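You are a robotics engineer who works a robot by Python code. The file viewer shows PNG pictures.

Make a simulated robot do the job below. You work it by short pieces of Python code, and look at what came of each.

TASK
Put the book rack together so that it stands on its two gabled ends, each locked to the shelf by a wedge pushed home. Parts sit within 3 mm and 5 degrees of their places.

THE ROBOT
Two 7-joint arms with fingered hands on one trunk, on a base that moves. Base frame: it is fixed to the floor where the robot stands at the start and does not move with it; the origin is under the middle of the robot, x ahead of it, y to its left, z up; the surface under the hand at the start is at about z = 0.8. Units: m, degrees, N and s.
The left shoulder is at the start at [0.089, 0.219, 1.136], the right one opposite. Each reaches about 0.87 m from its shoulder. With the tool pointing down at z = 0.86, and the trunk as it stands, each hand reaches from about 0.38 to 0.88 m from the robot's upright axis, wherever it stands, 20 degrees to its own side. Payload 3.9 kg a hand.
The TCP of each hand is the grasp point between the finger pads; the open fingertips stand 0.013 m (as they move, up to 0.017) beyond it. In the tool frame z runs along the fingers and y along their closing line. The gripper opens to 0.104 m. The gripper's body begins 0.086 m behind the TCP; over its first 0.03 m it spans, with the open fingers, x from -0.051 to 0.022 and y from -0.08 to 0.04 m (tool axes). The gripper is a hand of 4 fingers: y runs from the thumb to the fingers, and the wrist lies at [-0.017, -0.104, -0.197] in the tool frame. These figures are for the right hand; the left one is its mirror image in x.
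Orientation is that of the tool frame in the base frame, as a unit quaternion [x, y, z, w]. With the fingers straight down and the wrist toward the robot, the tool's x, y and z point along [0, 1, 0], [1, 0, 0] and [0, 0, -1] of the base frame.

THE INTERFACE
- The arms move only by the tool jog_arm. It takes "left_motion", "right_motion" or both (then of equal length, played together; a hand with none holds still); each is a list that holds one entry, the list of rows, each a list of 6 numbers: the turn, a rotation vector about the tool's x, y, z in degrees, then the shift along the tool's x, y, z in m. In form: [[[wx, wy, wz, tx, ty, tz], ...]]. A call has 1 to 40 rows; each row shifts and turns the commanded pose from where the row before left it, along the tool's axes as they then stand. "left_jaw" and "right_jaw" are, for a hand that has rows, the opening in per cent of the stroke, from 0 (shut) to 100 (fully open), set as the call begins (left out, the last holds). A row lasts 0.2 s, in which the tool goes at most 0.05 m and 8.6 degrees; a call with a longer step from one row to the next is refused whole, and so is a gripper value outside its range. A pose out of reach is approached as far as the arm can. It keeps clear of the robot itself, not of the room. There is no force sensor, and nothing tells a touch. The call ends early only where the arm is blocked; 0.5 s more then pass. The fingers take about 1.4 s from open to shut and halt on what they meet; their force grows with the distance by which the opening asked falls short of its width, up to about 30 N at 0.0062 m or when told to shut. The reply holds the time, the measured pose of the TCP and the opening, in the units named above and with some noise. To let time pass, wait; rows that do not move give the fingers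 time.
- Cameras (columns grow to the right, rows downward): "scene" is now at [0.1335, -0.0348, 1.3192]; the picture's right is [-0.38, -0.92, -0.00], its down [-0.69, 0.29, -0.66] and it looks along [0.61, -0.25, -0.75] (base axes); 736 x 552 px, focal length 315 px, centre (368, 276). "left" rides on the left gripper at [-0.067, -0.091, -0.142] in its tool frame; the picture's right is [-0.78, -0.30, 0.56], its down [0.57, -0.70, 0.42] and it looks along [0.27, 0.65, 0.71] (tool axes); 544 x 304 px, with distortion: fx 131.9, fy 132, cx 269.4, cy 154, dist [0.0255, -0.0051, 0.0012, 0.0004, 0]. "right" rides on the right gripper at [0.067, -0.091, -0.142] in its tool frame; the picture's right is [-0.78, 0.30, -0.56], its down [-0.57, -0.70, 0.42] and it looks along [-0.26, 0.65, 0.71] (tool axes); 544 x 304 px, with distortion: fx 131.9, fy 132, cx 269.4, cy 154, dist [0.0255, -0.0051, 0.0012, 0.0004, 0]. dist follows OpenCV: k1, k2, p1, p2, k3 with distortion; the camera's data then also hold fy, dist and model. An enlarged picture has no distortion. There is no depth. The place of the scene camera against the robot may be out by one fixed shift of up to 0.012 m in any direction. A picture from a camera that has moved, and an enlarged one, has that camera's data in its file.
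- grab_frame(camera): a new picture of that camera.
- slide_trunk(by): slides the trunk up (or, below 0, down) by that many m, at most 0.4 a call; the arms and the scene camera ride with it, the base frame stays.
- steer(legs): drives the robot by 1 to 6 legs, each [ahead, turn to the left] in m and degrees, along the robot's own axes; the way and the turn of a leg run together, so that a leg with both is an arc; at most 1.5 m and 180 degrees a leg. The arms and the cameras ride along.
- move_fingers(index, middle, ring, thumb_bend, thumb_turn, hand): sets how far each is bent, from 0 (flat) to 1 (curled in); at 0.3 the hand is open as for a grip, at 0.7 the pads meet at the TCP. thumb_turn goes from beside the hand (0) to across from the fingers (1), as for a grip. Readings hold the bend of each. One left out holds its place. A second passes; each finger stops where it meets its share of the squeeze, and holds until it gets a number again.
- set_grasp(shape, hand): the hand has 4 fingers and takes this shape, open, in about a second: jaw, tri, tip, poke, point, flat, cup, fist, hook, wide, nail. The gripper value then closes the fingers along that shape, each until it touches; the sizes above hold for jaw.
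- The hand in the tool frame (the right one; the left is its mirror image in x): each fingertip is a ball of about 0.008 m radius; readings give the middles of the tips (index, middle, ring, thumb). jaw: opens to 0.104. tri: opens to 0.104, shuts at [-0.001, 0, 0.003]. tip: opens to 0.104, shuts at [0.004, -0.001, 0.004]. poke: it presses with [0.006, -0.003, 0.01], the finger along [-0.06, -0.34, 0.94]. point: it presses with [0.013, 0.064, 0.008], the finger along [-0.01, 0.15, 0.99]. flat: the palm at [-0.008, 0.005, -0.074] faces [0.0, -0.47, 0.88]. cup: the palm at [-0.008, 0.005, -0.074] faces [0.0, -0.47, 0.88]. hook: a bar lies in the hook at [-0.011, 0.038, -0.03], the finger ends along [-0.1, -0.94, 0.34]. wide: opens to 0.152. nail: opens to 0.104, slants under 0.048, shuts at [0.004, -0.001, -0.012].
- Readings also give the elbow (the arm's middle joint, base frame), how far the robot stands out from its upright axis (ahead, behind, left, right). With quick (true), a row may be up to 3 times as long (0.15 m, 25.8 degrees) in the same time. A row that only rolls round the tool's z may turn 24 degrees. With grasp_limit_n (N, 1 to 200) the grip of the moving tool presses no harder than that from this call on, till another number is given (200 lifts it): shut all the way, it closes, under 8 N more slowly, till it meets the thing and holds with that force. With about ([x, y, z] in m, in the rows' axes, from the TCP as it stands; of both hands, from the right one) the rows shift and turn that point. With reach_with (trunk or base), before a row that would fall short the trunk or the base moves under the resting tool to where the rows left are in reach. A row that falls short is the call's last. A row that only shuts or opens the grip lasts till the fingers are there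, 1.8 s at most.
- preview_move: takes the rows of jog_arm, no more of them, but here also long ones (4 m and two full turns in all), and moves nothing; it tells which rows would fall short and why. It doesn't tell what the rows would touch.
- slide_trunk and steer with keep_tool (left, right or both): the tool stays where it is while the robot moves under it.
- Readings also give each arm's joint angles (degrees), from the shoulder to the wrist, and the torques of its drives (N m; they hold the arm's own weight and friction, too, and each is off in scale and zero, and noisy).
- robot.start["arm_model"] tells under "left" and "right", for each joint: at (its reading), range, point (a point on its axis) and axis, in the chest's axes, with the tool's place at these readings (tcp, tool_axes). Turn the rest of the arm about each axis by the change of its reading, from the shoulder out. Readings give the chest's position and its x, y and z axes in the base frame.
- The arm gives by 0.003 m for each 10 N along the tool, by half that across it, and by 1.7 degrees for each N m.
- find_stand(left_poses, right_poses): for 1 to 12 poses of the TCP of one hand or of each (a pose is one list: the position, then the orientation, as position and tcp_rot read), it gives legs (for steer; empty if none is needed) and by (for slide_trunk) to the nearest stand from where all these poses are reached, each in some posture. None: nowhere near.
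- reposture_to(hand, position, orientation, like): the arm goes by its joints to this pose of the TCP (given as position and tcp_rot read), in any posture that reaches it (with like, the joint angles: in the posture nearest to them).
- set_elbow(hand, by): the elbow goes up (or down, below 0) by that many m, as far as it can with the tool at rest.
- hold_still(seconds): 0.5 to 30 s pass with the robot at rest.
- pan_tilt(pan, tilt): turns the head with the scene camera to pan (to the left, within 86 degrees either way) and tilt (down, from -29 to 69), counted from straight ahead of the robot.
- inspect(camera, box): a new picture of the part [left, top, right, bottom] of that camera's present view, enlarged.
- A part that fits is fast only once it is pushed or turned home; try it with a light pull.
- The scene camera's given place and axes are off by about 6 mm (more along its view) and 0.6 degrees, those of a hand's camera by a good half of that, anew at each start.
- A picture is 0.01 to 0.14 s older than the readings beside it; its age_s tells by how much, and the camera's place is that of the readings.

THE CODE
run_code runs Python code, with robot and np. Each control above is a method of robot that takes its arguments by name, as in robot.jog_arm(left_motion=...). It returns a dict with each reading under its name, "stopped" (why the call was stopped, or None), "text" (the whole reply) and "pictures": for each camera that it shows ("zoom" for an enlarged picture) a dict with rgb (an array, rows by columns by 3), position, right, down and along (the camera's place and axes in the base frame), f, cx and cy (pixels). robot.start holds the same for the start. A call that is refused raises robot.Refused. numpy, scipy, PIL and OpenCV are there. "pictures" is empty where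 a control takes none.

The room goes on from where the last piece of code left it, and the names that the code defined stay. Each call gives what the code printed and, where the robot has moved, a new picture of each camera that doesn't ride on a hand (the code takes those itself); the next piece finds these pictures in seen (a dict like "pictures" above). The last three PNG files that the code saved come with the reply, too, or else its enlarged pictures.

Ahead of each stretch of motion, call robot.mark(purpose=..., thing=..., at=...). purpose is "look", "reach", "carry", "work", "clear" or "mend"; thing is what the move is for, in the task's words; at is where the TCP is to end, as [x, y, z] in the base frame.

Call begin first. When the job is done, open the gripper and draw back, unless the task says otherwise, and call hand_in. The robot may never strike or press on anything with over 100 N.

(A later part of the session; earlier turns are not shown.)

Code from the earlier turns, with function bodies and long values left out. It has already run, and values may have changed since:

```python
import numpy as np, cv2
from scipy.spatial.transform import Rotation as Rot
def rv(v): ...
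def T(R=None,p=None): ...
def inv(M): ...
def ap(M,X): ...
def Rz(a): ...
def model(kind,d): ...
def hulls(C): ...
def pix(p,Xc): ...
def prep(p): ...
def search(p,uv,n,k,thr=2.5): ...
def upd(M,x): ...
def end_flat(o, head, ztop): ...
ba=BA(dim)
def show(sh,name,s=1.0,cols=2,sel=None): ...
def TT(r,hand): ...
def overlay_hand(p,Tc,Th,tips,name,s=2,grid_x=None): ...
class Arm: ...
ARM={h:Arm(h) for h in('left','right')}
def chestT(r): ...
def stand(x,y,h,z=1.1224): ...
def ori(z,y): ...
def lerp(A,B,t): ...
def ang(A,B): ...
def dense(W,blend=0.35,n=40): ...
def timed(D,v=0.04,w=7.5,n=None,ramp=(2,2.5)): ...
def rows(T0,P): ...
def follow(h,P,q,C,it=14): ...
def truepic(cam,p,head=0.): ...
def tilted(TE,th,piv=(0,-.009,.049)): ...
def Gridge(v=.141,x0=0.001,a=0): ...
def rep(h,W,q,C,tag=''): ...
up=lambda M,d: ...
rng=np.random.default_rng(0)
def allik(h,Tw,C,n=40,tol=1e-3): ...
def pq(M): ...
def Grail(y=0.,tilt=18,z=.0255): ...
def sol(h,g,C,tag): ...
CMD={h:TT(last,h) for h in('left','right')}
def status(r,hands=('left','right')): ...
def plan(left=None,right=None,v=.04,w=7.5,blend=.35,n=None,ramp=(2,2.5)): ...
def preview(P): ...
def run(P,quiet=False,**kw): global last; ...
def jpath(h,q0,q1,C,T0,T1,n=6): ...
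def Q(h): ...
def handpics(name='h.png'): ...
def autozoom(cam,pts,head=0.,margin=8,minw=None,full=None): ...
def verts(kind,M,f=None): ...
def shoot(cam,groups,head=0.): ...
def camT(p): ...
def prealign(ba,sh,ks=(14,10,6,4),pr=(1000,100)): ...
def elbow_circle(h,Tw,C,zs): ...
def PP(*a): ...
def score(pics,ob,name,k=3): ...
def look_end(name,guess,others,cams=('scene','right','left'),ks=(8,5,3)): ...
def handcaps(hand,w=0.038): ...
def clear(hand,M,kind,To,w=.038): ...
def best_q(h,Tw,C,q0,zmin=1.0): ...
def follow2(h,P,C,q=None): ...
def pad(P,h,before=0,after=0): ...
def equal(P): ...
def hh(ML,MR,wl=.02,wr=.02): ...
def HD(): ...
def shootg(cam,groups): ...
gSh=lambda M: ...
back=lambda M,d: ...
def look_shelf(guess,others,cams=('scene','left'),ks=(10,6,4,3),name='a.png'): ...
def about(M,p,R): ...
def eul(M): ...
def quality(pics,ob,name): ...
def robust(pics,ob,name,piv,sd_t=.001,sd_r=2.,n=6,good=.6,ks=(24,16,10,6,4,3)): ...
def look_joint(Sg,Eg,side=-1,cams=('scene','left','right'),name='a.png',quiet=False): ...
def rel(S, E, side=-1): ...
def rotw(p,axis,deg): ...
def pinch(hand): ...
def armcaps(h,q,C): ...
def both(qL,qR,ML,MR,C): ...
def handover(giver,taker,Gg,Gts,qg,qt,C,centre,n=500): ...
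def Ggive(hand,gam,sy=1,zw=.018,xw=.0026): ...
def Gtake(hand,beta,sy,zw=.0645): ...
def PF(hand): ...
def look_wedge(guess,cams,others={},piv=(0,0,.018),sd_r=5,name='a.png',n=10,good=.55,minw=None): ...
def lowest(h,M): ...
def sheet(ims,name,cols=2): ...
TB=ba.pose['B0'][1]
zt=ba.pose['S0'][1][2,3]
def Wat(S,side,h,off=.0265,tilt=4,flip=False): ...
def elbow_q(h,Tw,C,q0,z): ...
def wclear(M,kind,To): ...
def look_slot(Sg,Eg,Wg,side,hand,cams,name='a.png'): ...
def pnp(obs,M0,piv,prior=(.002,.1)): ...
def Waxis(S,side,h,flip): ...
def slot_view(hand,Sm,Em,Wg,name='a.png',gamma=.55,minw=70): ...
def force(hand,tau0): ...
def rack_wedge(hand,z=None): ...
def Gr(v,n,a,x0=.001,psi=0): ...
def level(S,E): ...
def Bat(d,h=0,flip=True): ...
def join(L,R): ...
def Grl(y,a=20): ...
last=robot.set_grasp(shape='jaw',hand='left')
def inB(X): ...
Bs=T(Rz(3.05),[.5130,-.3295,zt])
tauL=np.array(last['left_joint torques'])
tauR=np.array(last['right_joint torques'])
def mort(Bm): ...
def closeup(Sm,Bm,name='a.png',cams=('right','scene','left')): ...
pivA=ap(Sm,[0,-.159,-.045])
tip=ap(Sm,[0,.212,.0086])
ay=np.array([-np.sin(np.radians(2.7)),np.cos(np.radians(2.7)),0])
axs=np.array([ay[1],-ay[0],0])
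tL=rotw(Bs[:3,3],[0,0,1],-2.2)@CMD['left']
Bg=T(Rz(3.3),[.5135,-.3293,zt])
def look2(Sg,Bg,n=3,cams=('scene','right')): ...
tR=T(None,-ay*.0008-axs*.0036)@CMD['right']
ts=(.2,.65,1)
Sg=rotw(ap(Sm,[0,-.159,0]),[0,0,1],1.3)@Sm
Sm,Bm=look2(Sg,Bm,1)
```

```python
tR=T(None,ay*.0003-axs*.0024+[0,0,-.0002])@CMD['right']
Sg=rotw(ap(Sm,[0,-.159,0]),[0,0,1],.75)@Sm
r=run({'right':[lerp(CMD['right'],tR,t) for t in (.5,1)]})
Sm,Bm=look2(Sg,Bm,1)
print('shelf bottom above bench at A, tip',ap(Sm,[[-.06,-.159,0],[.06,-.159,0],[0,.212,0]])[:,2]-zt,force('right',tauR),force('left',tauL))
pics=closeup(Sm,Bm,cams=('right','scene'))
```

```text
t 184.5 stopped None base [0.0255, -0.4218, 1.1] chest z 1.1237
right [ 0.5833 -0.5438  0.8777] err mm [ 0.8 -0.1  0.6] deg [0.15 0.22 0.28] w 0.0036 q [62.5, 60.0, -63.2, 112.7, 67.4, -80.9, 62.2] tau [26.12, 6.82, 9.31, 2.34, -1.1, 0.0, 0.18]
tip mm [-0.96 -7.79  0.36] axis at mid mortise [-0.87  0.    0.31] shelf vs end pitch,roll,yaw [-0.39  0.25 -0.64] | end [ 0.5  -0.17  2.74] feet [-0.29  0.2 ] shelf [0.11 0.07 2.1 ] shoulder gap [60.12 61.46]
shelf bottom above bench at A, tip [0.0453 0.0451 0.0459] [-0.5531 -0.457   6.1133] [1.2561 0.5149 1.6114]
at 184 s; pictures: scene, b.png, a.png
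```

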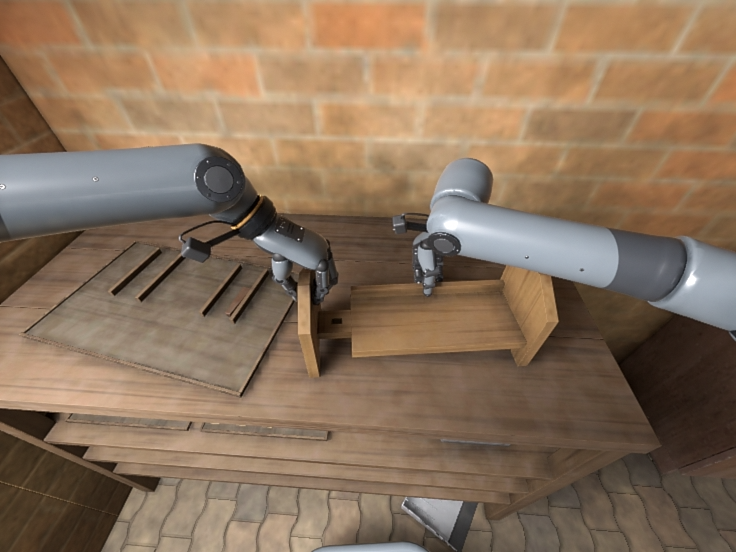

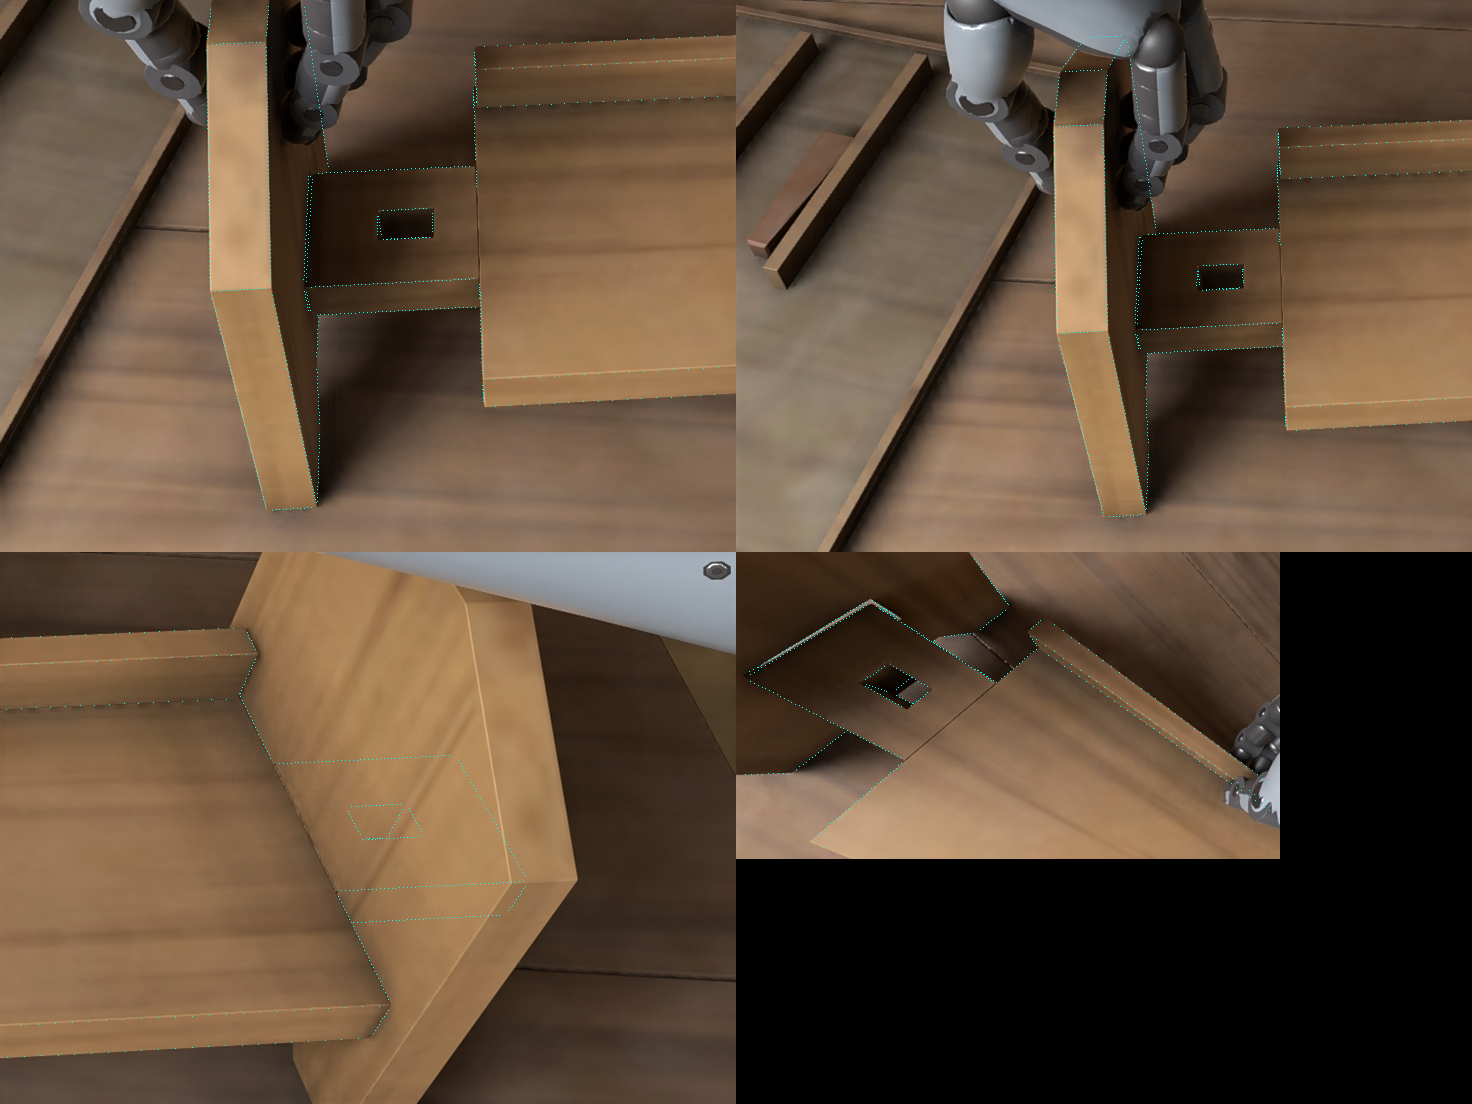

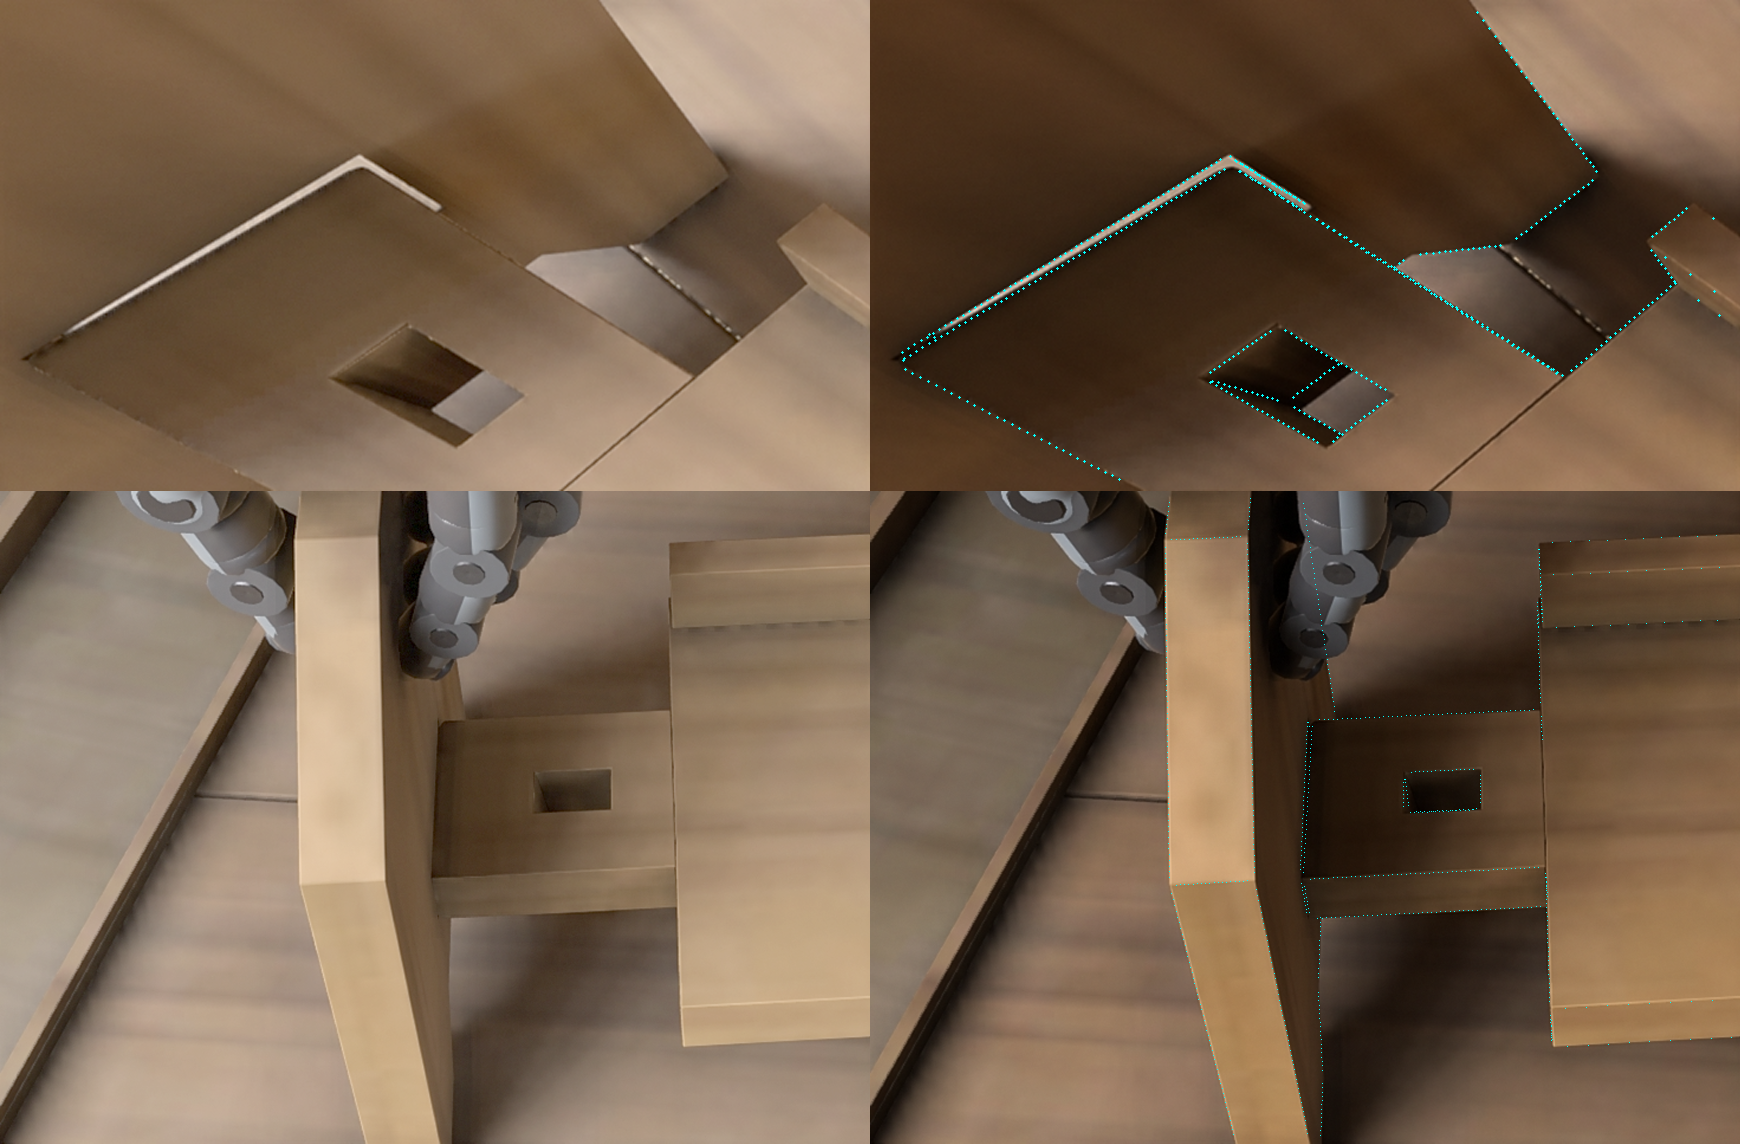

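```python
ay=np.array([-np.sin(np.radians(2.4)),np.cos(np.radians(2.4)),0]); axs=np.array([ay[1],-ay[0],0])
tR=T(None,ay*.020+axs*.0003)@CMD['right']
robot.mark(purpose='work',thing='shelf into second gabled end',at=[float(x) for x in (T(None,ay*.062)@CMD['right'])[:3,3]])
r=run({'right':[lerp(CMD['right'],tR,t) for t in (.08,.22,.42,.66,.88,1)]})
cand=[T(None,ay*d)@Sm for d in np.arange(0,.022,.002)]
Sg,pics=look_shelf(cand,{'E':('end',Bm)},cams=('scene','right'))
Sm,Bm=look2(Sg,Bm,1)
print('shelf bottom above bench at A, tip',ap(Sm,[[-.06,-.159,0],[.06,-.159,0],[0,.212,0]])[:,2]-zt,force('right',tauR),force('left',tauL))
pics=closeup(Sm,Bm,cams=('right','left'))
```

```text
t 186.0 stopped None base [0.0255, -0.4218, 1.1] chest z 1.1237
right [ 0.5816 -0.5239  0.8752] err mm [-0.4 -0.2 -1.9] deg [0.15 0.22 0.28] w 0.0036 q [63.5, 57.0, -63.9, 111.8, 66.6, -82.0, 64.1] tau [27.69, 5.27, 9.84, 2.28, -1.59, 0.53, 0.25]
S n 472 med 0.33 in 0.9 sd mm [0.05 0.05 0.07] deg [0.03 0.05 0.02] moved [ 0.1  1.  -0.3] [-0.1  0.1 -0.4]
tip mm [ 1.81 10.59 -4.29] axis at mid mortise [ 1.86  0.   -4.09] shelf vs end pitch,roll,yaw [-1.08  0.58  0.29] | end [ 1.06 -0.46  1.42] feet [2.87 4.11] shelf [-0.03  0.1   1.71] shoulder gap [42.71 42.11]
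shelf bottom above bench at A, tip [0.0454 0.0452 0.0451] [2.0288 1.8617 6.6348] [-0.1597 -0.4903 -1.0178]
at 186 s; pictures: scene, b.png, a.png
```

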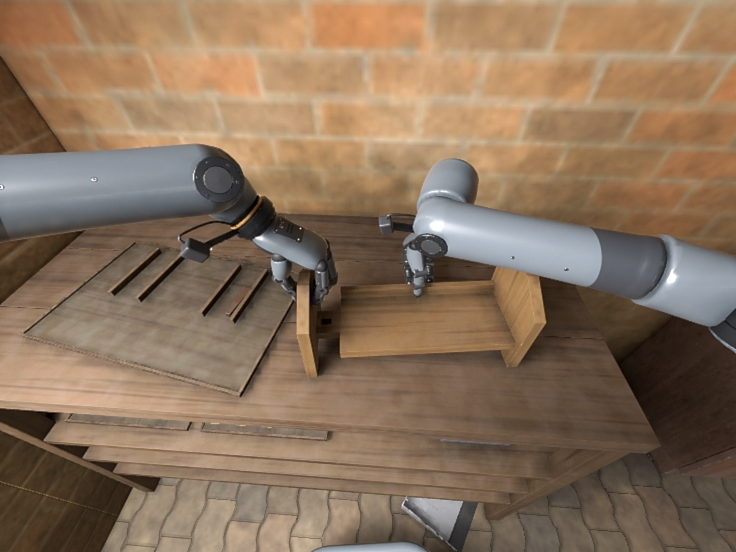

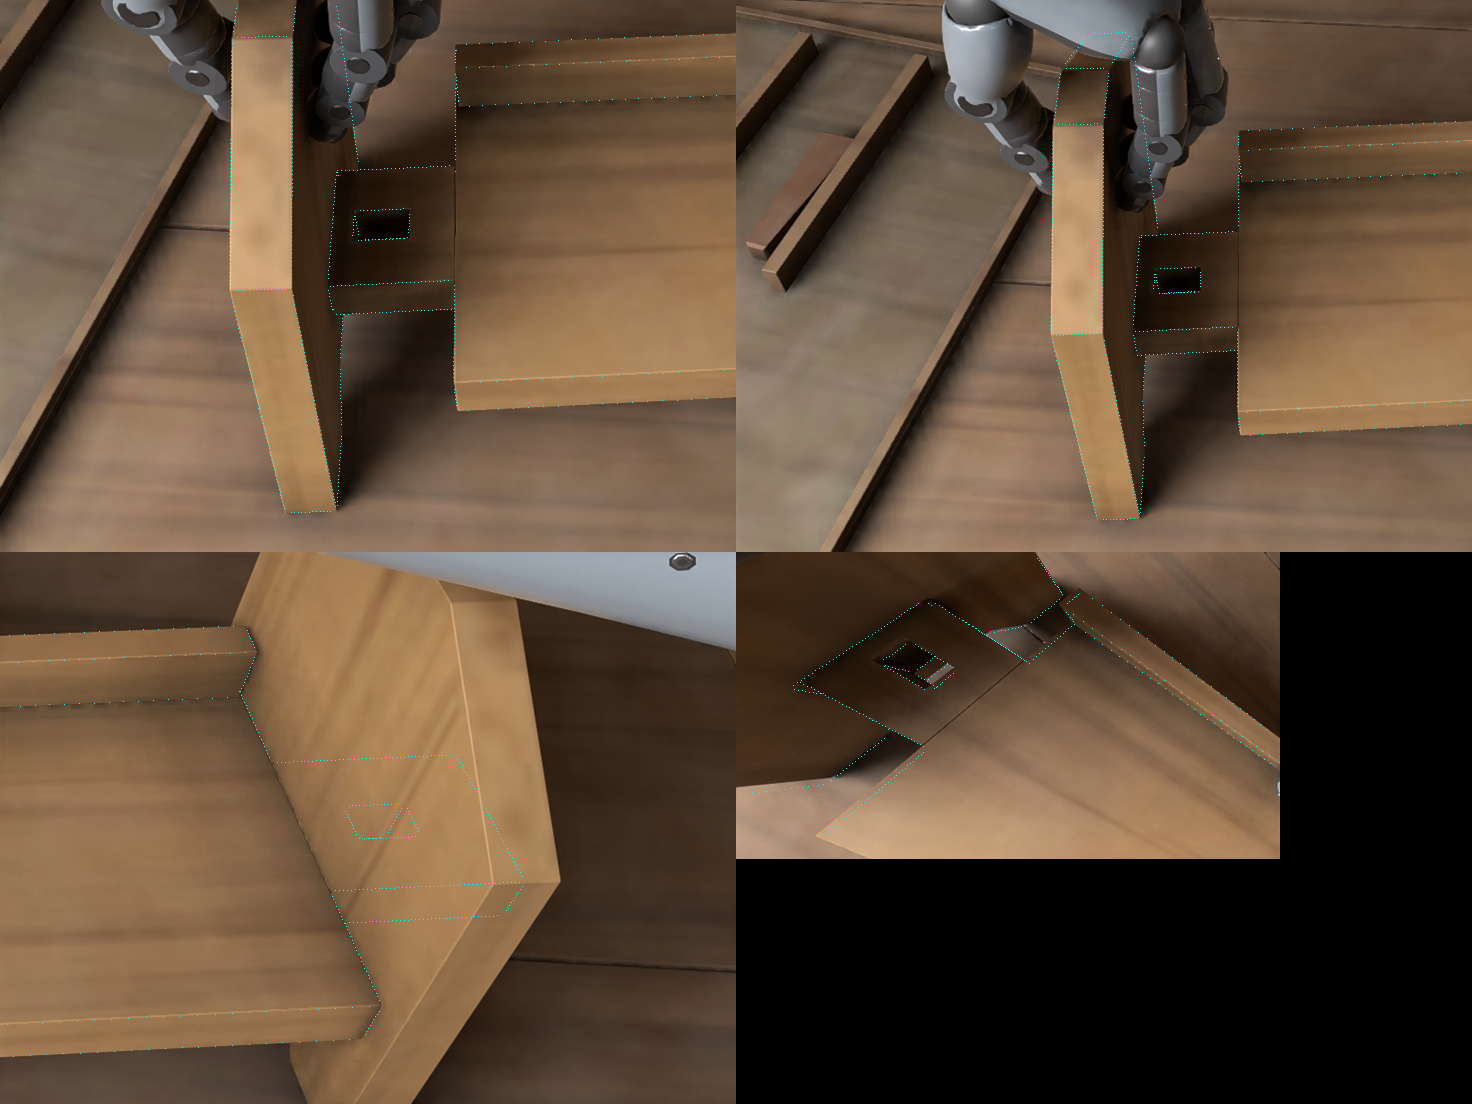

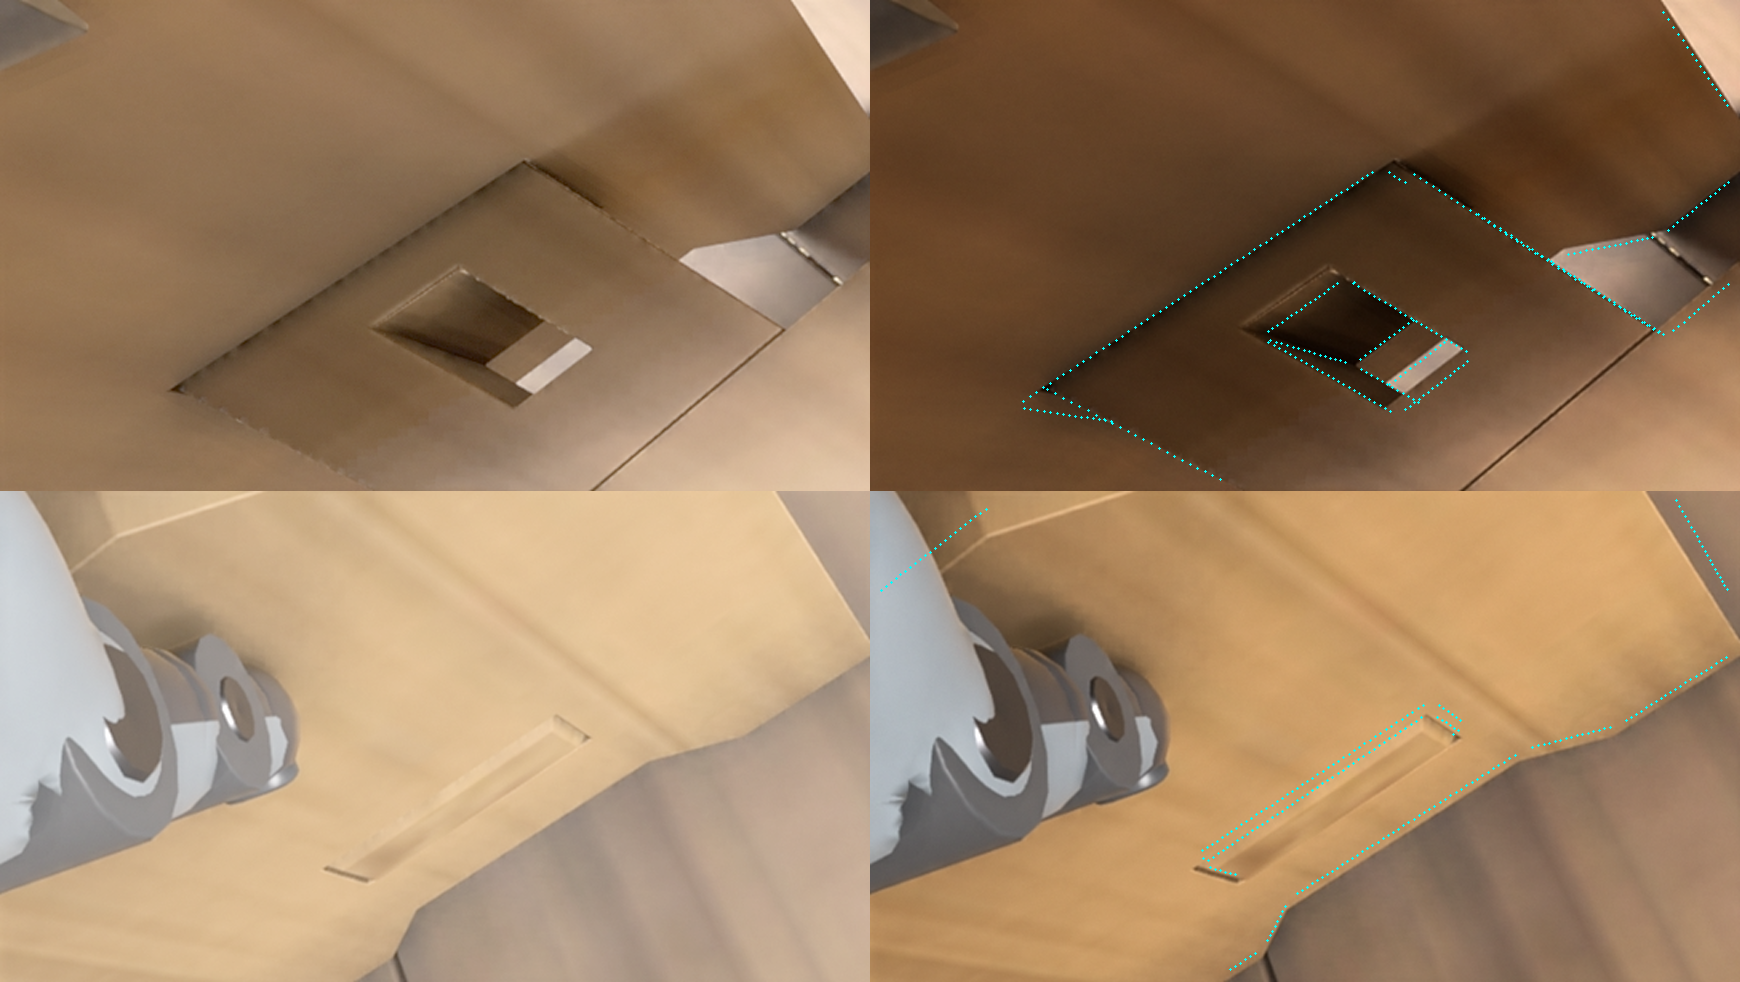

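```python
ay=np.array([-np.sin(np.radians(1.9)),np.cos(np.radians(1.9)),0]); axs=np.array([ay[1],-ay[0],0])
tR=T(None,ay*.0455+[0,0,.0006])@CMD['right']; tL=T(None,ay*.0015)@CMD['left']
print(hh(tL,tR,.0175,.012))
ts=(.04,.14,.28,.44,.6,.75,.87,.95,1)
r=run({'right':[lerp(CMD['right'],tR,t) for t in ts],'left':[lerp(CMD['left'],tL,min(1,2*t)) for t in ts]})
cand=[T(None,ay*d)@Sm for d in np.arange(.02,.048,.002)]
Bg=T(Rz(1.6),[.5135,-.328,zt])
Sg,pics=look_shelf(cand,{'E':('end',Bg)},cams=('scene','right'))
Sm,Bm=look2(Sg,Bg,1,cams=('scene','right','left'))
print('shelf bottom above bench at A, tip',ap(Sm,[[-.06,-.159,0],[.06,-.159,0],[0,.212,0]])[:,2]-zt,force('right',tauR),force('left',tauL))
pics=closeup(Sm,Bm,cams=('scene','left'))
```

```text
0.016003330517731954
t 188.0 stopped None base [0.0255, -0.4218, 1.1] chest z 1.1227
right [ 0.5807 -0.48    0.8781] err mm [ 0.2 -1.7  0.4] deg [-0.04  0.22  0.15] w 0.004 q [67.1, 50.5, -66.3, 109.1, 65.8, -83.8, 68.3] tau [30.02, 3.17, 10.91, 5.38, -1.02, 1.06, 0.54]
left [ 0.512  -0.3324  0.9375] err mm [-0.2 -1.6 -0.2] deg [ 0.14 -0.11 -0.03] w 0.0058 q [90.0, 74.0, -83.9, 118.1, 124.1, -50.8, -41.2] tau [12.49, 2.33, 7.31, -1.7, -0.56, 0.66, 0.18]
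S n 334 med 0.44 in 0.87 sd mm [0.08 0.14 0.11] deg [0.05 0.07 0.04] moved [ 1.5 -0.3 -0.6] [ 0.1 -0.5  0.3]
tip mm [ 0.1  54.39 -2.87] axis at mid mortise [-0.04  0.   -1.2 ] shelf vs end pitch,roll,yaw [-1.76  0.06 -0.15] | end [ 1.21 -0.35  1.74] feet [-0.69  0.27] shelf [-0.56 -0.31  1.59] shoulder gap [-1.55 -1.24]
shelf bottom above bench at A, tip [0.047  0.0476 0.0437] [-2.6572  5.2958 11.9957] [ 0.272  -1.4126 -1.376 ]
at 188 s; pictures: scene, b.png, a.png
```

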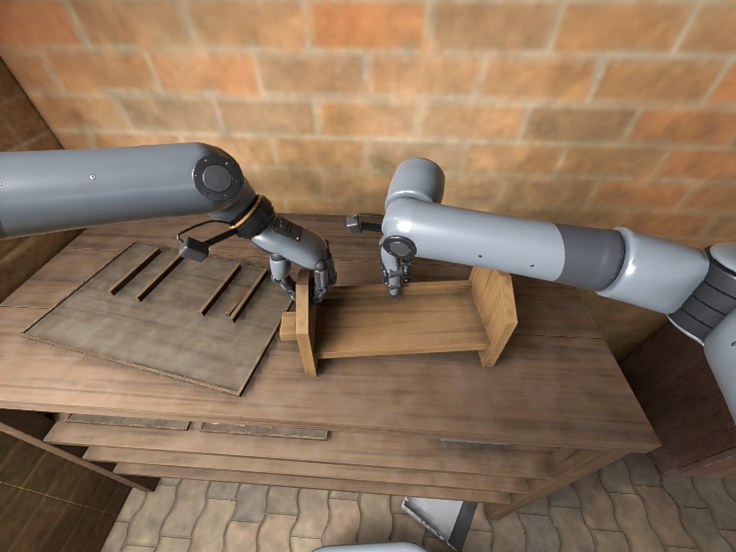

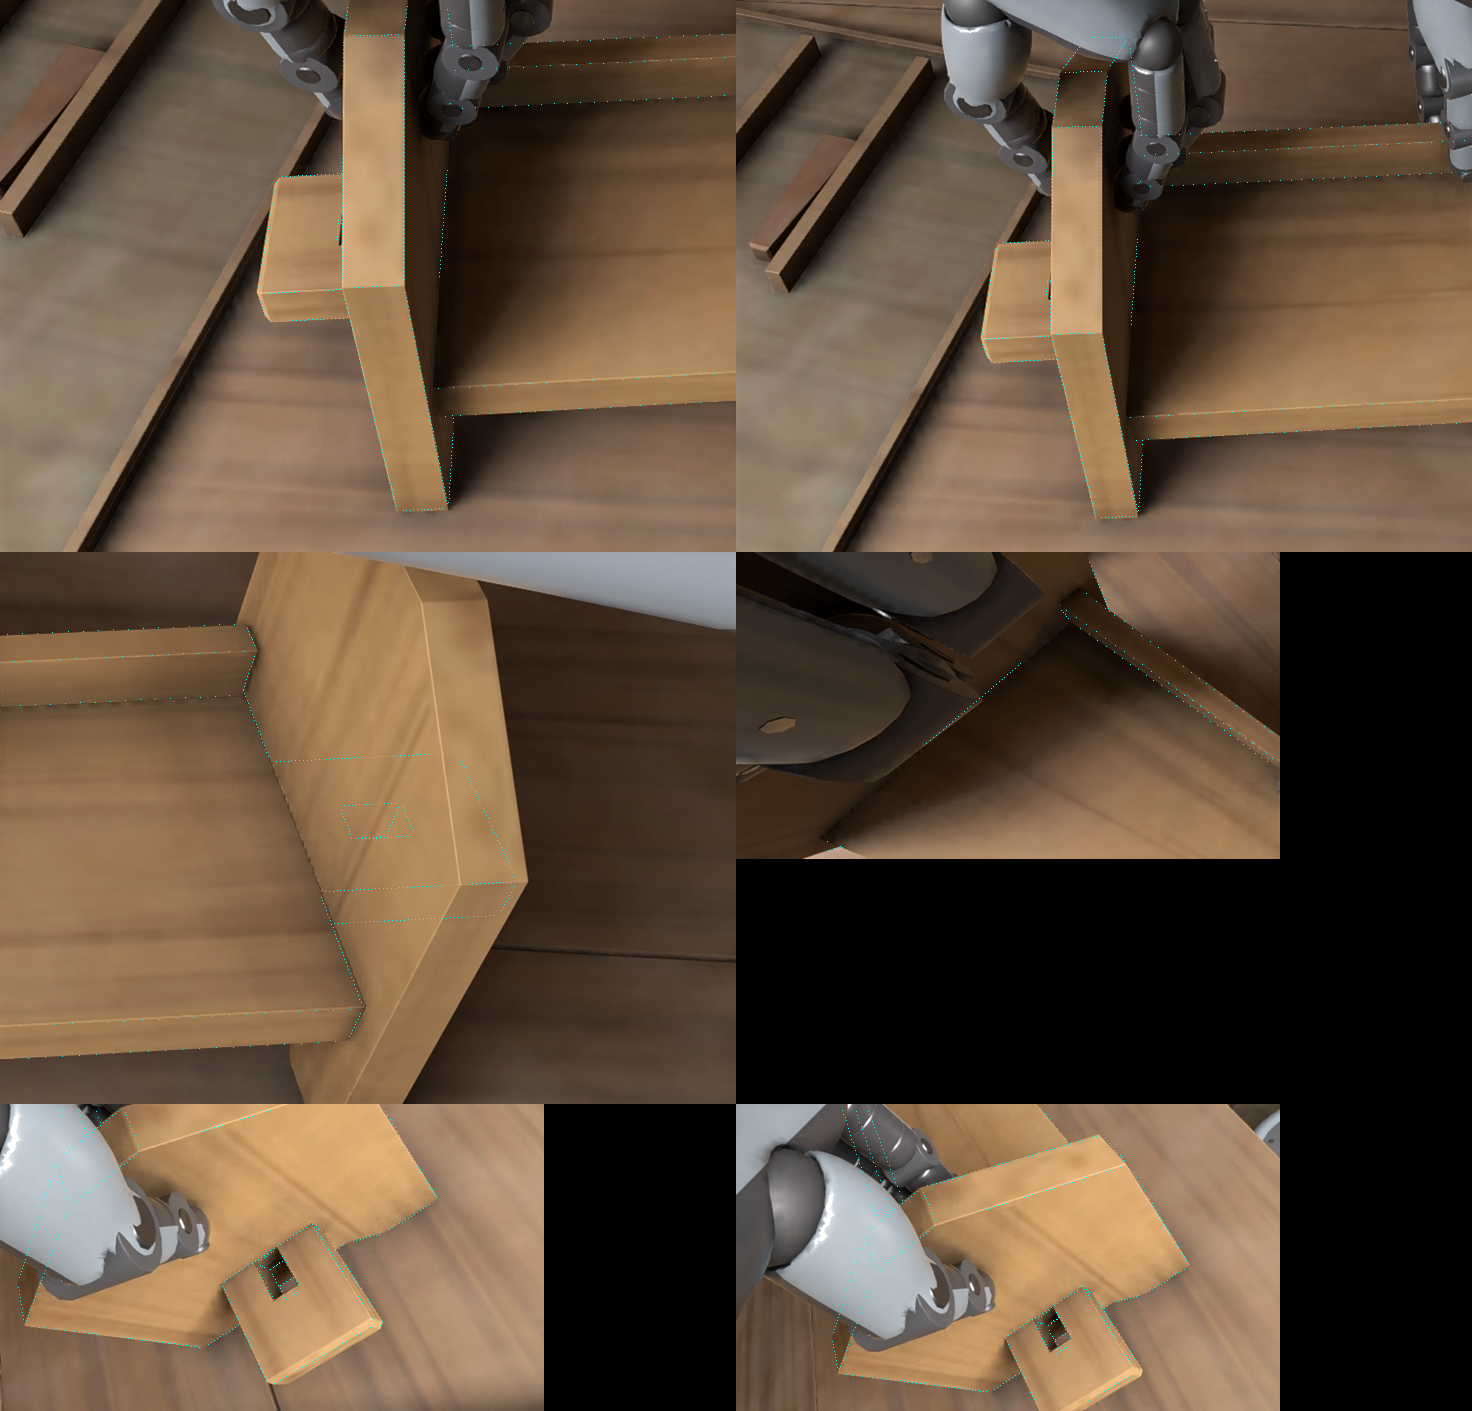

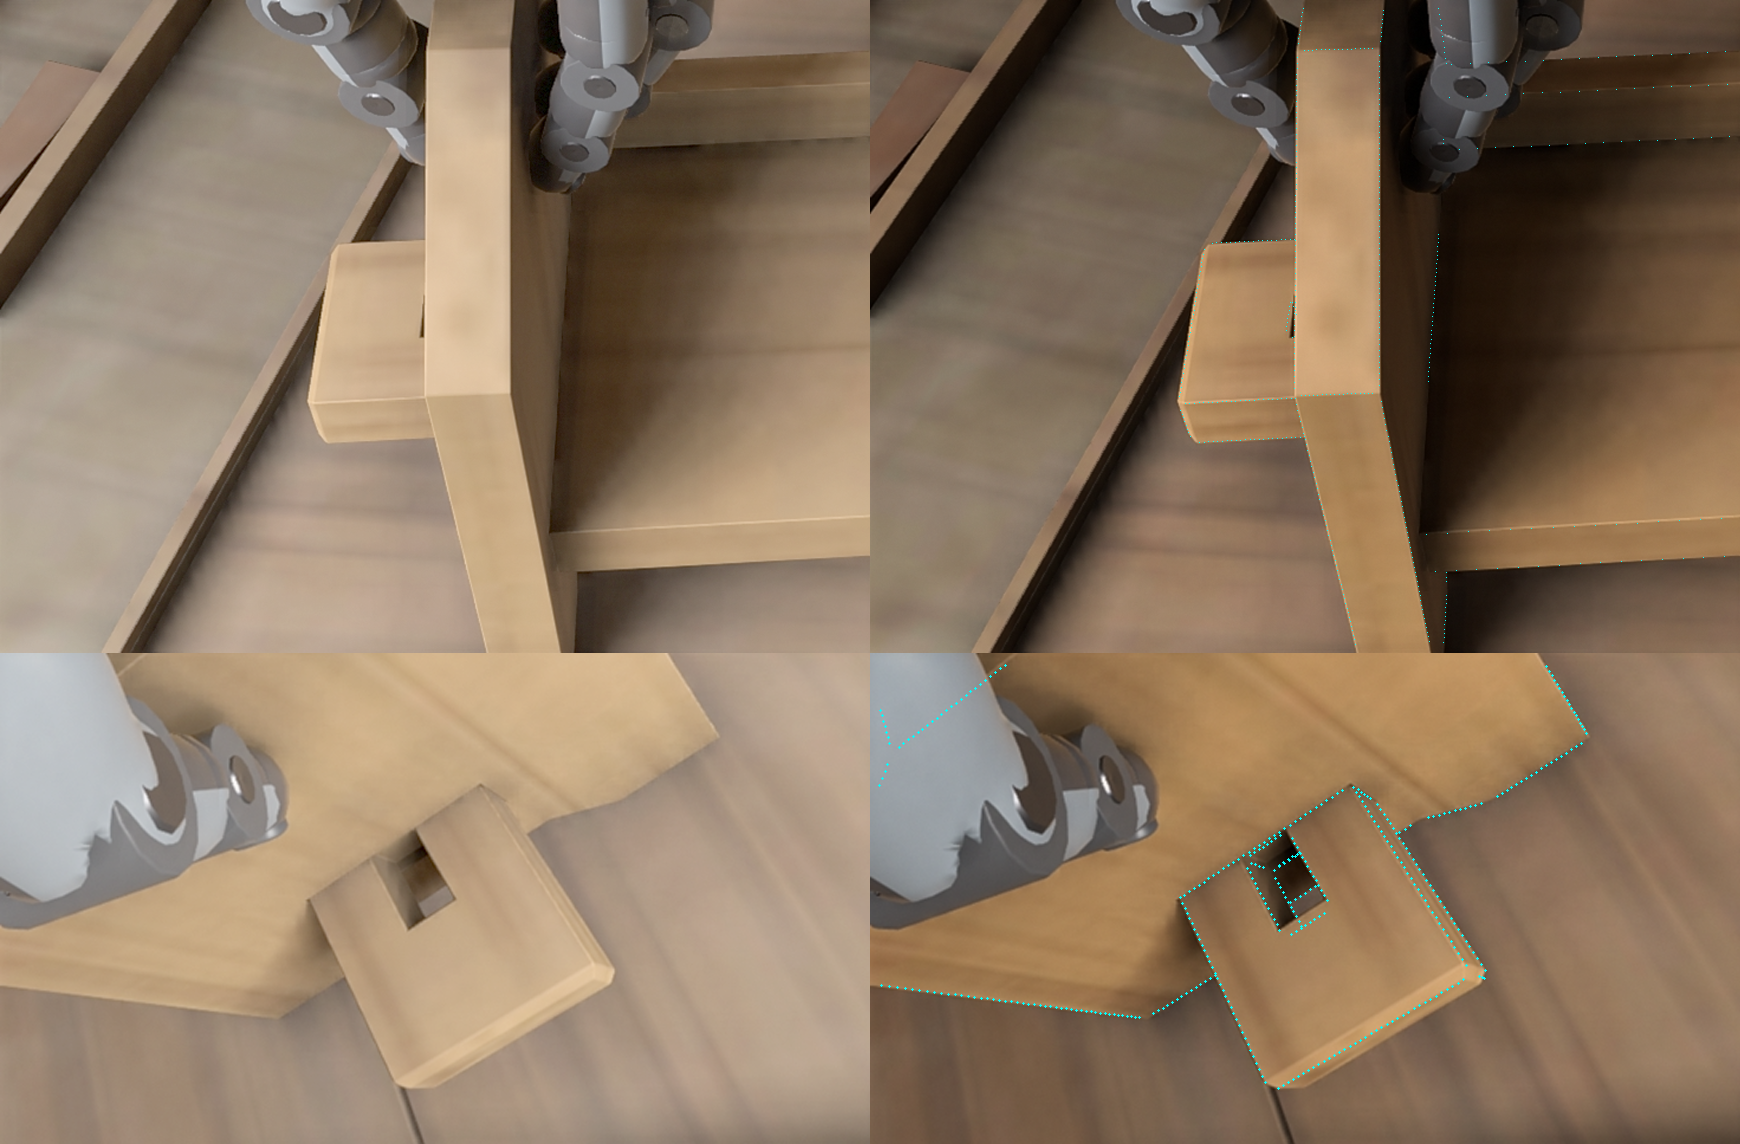

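```python
Cc=chestT(last); print(ARM['left'].rng.T,ARM['right'].rng.T)
d=np.array([.9535,-.3012,0]); d/=np.linalg.norm(d)
W2=T(np.stack([[0,0,1.],np.cross(d,[0,0,1.]),d],1),[.5724,-.1452,.8122])
rdir=TB[:3,0].copy(); rdir[2]=0
W2o=T(None,-rdir*.048)@W2
Sr=T(Rz(1.6),[Sm[0,3],Sm[1,3]-.0008,zt+.0452]); Br=Sr@T(None,[0,.1589,-.0452]); Ar=Sr@T(Rz(180),[0,-.1589,-.0452]); print(Sr[:3,3],Br[:3,3])
for gam in(0,15,27):
    pk=W2o@Ggive('right',gam,-1)
    q,e=best_q('right',pk,Cc,np.array([70,15,-60,80,70,-40,-10.]),1.03); X,R=armcaps('right',q,Cc)
    cl=min(((ap(inv(E_),X)@eq[:,:3].T+eq[:,3]).max(1)-R).min() for E_ in(Br,Ar) for eq in hulls(model('end',ba.dim)[2]))
    print('pick',gam,pk[:3,3],np.round(q),round(e,2),'arm clear',round(cl,3),'hand',round(clear('right',pk,'end',Br,.026),3),ap(Cc,ARM['right'].fk(q,True)[1][3]))
for dz,dx in((0,0),(.08,0),(0,-.06),(.06,-.05)):
  C2=T(None,[dx,0,dz])@Cc
  for flip_ in(False,True):
    for sy in(1,-1):
        M=Waxis(Sr,1,-.045,flip_)@Gtake('left',28,sy)
        if M[0,1]<0: continue
        q,e=best_q('left',M,C2,np.array([30,90,-30,130,90,-30,70.]),1.0)
        print('ins',dz,dx,flip_,sy,M[:3,3],M[:3,2],np.round(q),round(e,2),round(clear('left',M,'end',Br,.012),4),ap(C2,ARM['left'].fk(q,True)[1][3]))
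```

```text
[[ -66.  -23. -147.    2. -164. -115. -172.]
 [ 170.  147.  147.  144.  164.  115.  172.]] [[ -66.  -23. -147.    2. -164. -115. -172.]
 [ 170.  147.  147.  144.  164.  115.  172.]]
[ 0.5187 -0.485   0.8465] [ 0.5143 -0.3262  0.8013]
pick 0 [ 0.5474 -0.1377  0.8198] [ 82.   3. -84.  71.  61. -49.  37.] 0.02 arm clear 0.007 hand 0.035 [ 0.3892 -0.5502  1.0767]
pick 15 [ 0.546  -0.1373  0.8206] [ 81.   2. -88.  75.  41. -55.  47.] 0.02 arm clear 0.021 hand 0.052 [ 0.3861 -0.5461  1.0696]
pick 27 [ 0.5448 -0.1369  0.821 ] [ 80.  -0. -91.  76.  27. -61.  51.] 0.02 arm clear 0.022 hand 0.065 [ 0.3796 -0.5372  1.0582]
ins 0 0 False 1 [ 0.5143 -0.3009  0.8855] [-0.0444 -0.5304 -0.8466] [ 19.  64. -34. 138.  43. -68.  91.] 0.05 0.0025 [0.1867 0.0496 0.9998]
ins 0 0 True -1 [ 0.5143 -0.3009  0.8855] [-0.0444 -0.5304 -0.8466] [ 19.  64. -34. 138.  43. -68.  91.] 0.05 0.0025 [0.1867 0.0496 0.9998]
ins 0.08 0 False 1 [ 0.5143 -0.3009  0.8855] [-0.0444 -0.5304 -0.8466] [  7.  47. -32. 130.  29. -67.  79.] 0.03 0.0025 [0.1457 0.0038 1.    ]
ins 0.08 0 True -1 [ 0.5143 -0.3009  0.8855] [-0.0444 -0.5304 -0.8466] [  7.  47. -32. 130.  29. -67.  79.] 0.03 0.0025 [0.1457 0.0038 1.    ]
ins 0 -0.06 False 1 [ 0.5143 -0.3009  0.8855] [-0.0444 -0.5304 -0.8466] [ 30.  60. -38. 126.  47. -66.  87.] 0.02 0.0025 [0.1685 0.0334 1.0042]
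ins 0 -0.06 True -1 [ 0.5143 -0.3009  0.8855] [-0.0444 -0.5304 -0.8466] [ 30.  60. -38. 126.  47. -66.  87.] 0.02 0.0025 [0.1685 0.0334 1.0042]
ins 0.06 -0.05 False 1 [ 0.5143 -0.3009  0.8855] [-0.0444 -0.5304 -0.8466] [ 20.  52. -37. 123.  37. -64.  83.] 0.02 0.0025 [0.151  0.0154 1.0153]
ins 0.06 -0.05 True -1 [ 0.5143 -0.3009  0.8855] [-0.0444 -0.5304 -0.8466] [ 20.  52. -37. 123.  37. -64.  83.] 0.02 0.0025 [0.151  0.0154 1.0153]
at 188 s; pictures: none, as the robot has not moved
```

```python
C2=T(None,[0,0,.10])@Cc
Gg=Ggive('right',27,-1)
qpick,e=best_q('right',W2o@Gg,C2,np.array([70,15,-60,80,40,-50,40.]),1.08)
qins,e2=best_q('left',Waxis(Sr,1,.01,False)@Gtake('left',28,1),C2,np.array([10,60,-30,130,40,-60,80.]),1.05)
print(np.round(qpick),np.round(qins),e,e2)
HO=handover('right','left',Gg,[Gtake('left',28,1),Gtake('left',28,-1)],qpick,qins,C2,np.array([.54,-.24,1.05]),500)
```

```text
[ 65.  -8. -93.  59.  14. -53.  50.] [ 11.  54. -32. 134.  35. -68.  83.] 0.041399117706522284 0.03966188239077846
2.97 head dir [-0.03  0.84  0.54] thick [-0.84 -0.31  0.44] at [ 0.59 -0.24  1.01] y_t -1 [ 69  43 -90  98 -28   1 -10] [  1  53  -6 121  77 -48  99] cl 0.053 vis 0.033 m 23 low 0.96
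3.73 head dir [0.34 0.42 0.85] thick [-0.93  0.    0.37] at [ 0.54 -0.28  1.07] y_t -1 [ 25  26 -66 115 -45 -35 -22] [ 32  74 -21 121  98 -68  83] cl 0.053 vis 0.042 m 23 low 0.92
3.74 head dir [0.4  0.28 0.87] thick [-0.92  0.04  0.4 ] at [ 0.54 -0.28  1.08] y_t -1 [ 26  23 -67 113 -51 -41 -12] [ 50  77 -36 117 104 -72  80] cl 0.053 vis 0.041 m 27 low 0.92
4.72 head dir [-0.38  0.92  0.12] thick [-0.91 -0.34 -0.25] at [ 0.57 -0.34  1.06] y_t -1 [ 58  61 -84 114 -44 -12 -49] [  3  52 -35 118  53  20  91] cl 0.053 vis 0.051 m 26 low 0.92
at 188 s; pictures: none, as the robot has not moved
```

```python
from scipy.spatial import cKDTree
def surf(kind,M,step=.006):
    pts=[]
    for eq,V in zip(hulls(model(kind,ba.dim)[2]),model(kind,ba.dim)[2]):
        V=np.array(V); V=V/1e3 if abs(V).max()>1 else V
        lo,hi=V.min(0),V.max(0)
        G=np.stack(np.meshgrid(*[np.linspace(a,b,max(2,int((b-a)/step)+1)) for a,b in zip(lo,hi)]),-1).reshape(-1,3)
        pts.append(G[(G@eq[:,:3].T+eq[:,3]).max(1)<1e-6]); pts.append(V)
    return ap(M,np.concatenate(pts))
def racktree(S): 
    return cKDTree(np.r_[surf('shelf',S),surf('end',S@T(None,[0,.1589,-.0452])),surf('end',S@T(None,[0,-.1589,-.0452]))])
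RT=racktree(Sr); print(RT.data.min(0),RT.data.max(0))
def rackclear(h,q,M,C,w=.026):
    X,R=armcaps(h,q,C); H,RH_=handcaps(h,w)
    return (RT.query(X)[0]-R).min(),(RT.query(ap(M,H))[0]-RH_).min()
def hoev(Wp,Gt,qg0,qt0,C):
    eye=C[:3,3]+C[:3,:3]@[.14,-.01,.205]; Mg=Wp@Gg;Mt=Wp@Gt
    a,ea=ARM['right'].ik(inv(C)@Mg,qg0,it=25,centre=.02); b,eb=ARM['left'].ik(inv(C)@Mt,qt0,it=25,centre=.02)
    if max(ea,eb)>1e-3: return None
    cl,X,R=both(b,a,Mt,Mg,C)
    c=ap(Wp,[0,0,.045]);d=eye-c;L=np.linalg.norm(d);d/=L;t=np.clip((X-c)@d,0,L);vis=(np.linalg.norm(X-c-t[:,None]*d,axis=1)-R).min()
    m=min(ARM['right'].margin(a).min(),ARM['left'].margin(b).min());low=(X[:,2]-R).min()
    rc=min(min(rackclear('right',a,Mg,C)),min(rackclear('left',b,Mt,C)))
    cost=(abs(a-qpick).max()+abs(b-qins).max())/60+(abs(a-qpick).sum()+abs(b-qins).sum())/300+max(0,22-m)/5+max(0,.04-cl)*100+max(0,.03-vis)*60+max(0,.93-low)*50+max(0,.06-rc)*60+max(0,22-abs(a[5]))/10+max(0,22-abs(b[5]))/10
    return (cost,Wp,Gt,a,b,cl,vis,m,low,rc)
res=[]
for o in HO[:3]:
    o=hoev(o[1],o[2],o[3],o[4],C2)
    for k in range(260):
        Wp=T(None,rng.normal(0,.012,3))@about(o[1],[0,0,.04],rv(rng.normal(0,.1,3)))
        o2=hoev(Wp,o[2],o[3],o[4],C2)
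        if o2 and o2[0]<o[0]: o=o2
    res.append(o); print(round(o[0],2),'head dir',np.round(o[1][:3,2],2),'thick',np.round(o[1][:3,0],2),'at',np.round(ap(o[1],[0,0,.04]),2),np.round(o[3]).astype(int),np.round(o[4]).astype(int),'cl %.3f vis %.3f m %.0f low %.2f rack %.3f'%o[5:])
print('pick clear',rackclear('right',qpick,W2o@Gg,C2),ap(C2,ARM['right'].fk(qpick,True)[1][3]))
```

```text
[ 0.4391 -0.698   0.8013] [ 0.5983 -0.272   0.9763]
3.15 head dir [-0.18  0.69  0.7 ] thick [-0.84 -0.48  0.26] at [ 0.68 -0.18  1.06] [ 56  18 -61  62 -37  27 -25] [ 16  49  -4 110  64 -58  97] cl 0.053 vis 0.032 m 34 low 0.98 rack 0.070
3.6 head dir [0.37 0.48 0.8 ] thick [-0.89 -0.08  0.46] at [ 0.59 -0.32  1.08] [ 38  44 -65 117 -26 -25 -16] [ 48  65 -34 110  95 -70  93] cl 0.053 vis 0.030 m 27 low 0.98 rack 0.062
3.59 head dir [0.37 0.56 0.74] thick [-0.87 -0.07  0.48] at [ 0.57 -0.31  1.07] [ 46  47 -72 122 -21 -31 -16] [ 39  69 -28 115  99 -67  93] cl 0.053 vis 0.032 m 22 low 1.00 rack 0.060
pick clear (np.float64(0.05419199178928423), np.float64(0.0795090127223555)) [ 0.3395 -0.5222  1.0875]
at 188 s; pictures: none, as the robot has not moved
```

```python
ho=res[1]
robot.mark(purpose='clear',thing='shelf',at=[float(x) for x in CMD['right'][:3,3]+[0,-.025,.04]])
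tR=T(None,-ay*.001+[0,0,-.002])@CMD['right']; tL=T(None,ay*.0015)@CMD['left']
r=run({'right':[lerp(CMD['right'],tR,t) for t in(.6,1)],'left':[lerp(CMD['left'],tL,t) for t in(.6,1)]},quiet=True)
r=run({'right':[CMD['right']]},right_jaw=32,quiet=True)
a1=T(None,-ay*.008)@back(CMD['right'],.02); a2=T(None,-ay*.03)@back(CMD['right'],.04)
Rr=plan(right=[a1,a2],v=.02,ramp=(1.5,2))['right']
P=join([CMD['left']],Rr); print(len(Rr),[round(hh(CMD['left'],m,.036,.032)*1e3) for m in Rr])
r=run(P,left_jaw=38)
print(r['left_fingertips'])
Sm,Bm=look2(Sr,Br,1,cams=('scene','left'))
```

```text
5 [21, 30, 45, 56, 60]
t 191.7 stopped None base [0.0255, -0.4218, 1.1] chest z 1.1229
left [ 0.5126 -0.3293  0.937 ] err mm [ 0.5  0.  -0.7] deg [-0.08 -0.11 -0.03] w 0.0388 q [89.7, 74.3, -83.8, 118.3, 124.2, -50.8, -41.6] tau [13.87, 3.85, 8.38, -2.0, -0.54, 0.43, 0.29]
right [ 0.5963 -0.5062  0.9134] err mm [0.6 1.9 0.2] deg [0.05 0.13 0.21] w 0.0332 q [68.5, 54.3, -62.4, 108.4, 70.3, -85.5, 63.5] tau [24.77, 5.68, 7.58, 1.2, -1.56, 0.18, 0.17]
[[-0.0086, 0.0278, 0.0047], [0.011, 0.0281, 0.0037], [0.0316, 0.0282, -0.0003], [0.0004, -0.0288, 0.003]]
tip mm [-0.7  52.71  0.52] axis at mid mortise [-0.73  0.    0.7 ] shelf vs end pitch,roll,yaw [-0.19 -0.37 -0.03] | end [-0.06  0.04  1.87] feet [-2.24 -2.35] shelf [-0.24 -0.33  1.84] shoulder gap [0.26 0.32]
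at 192 s; pictures: scene, b.png
```

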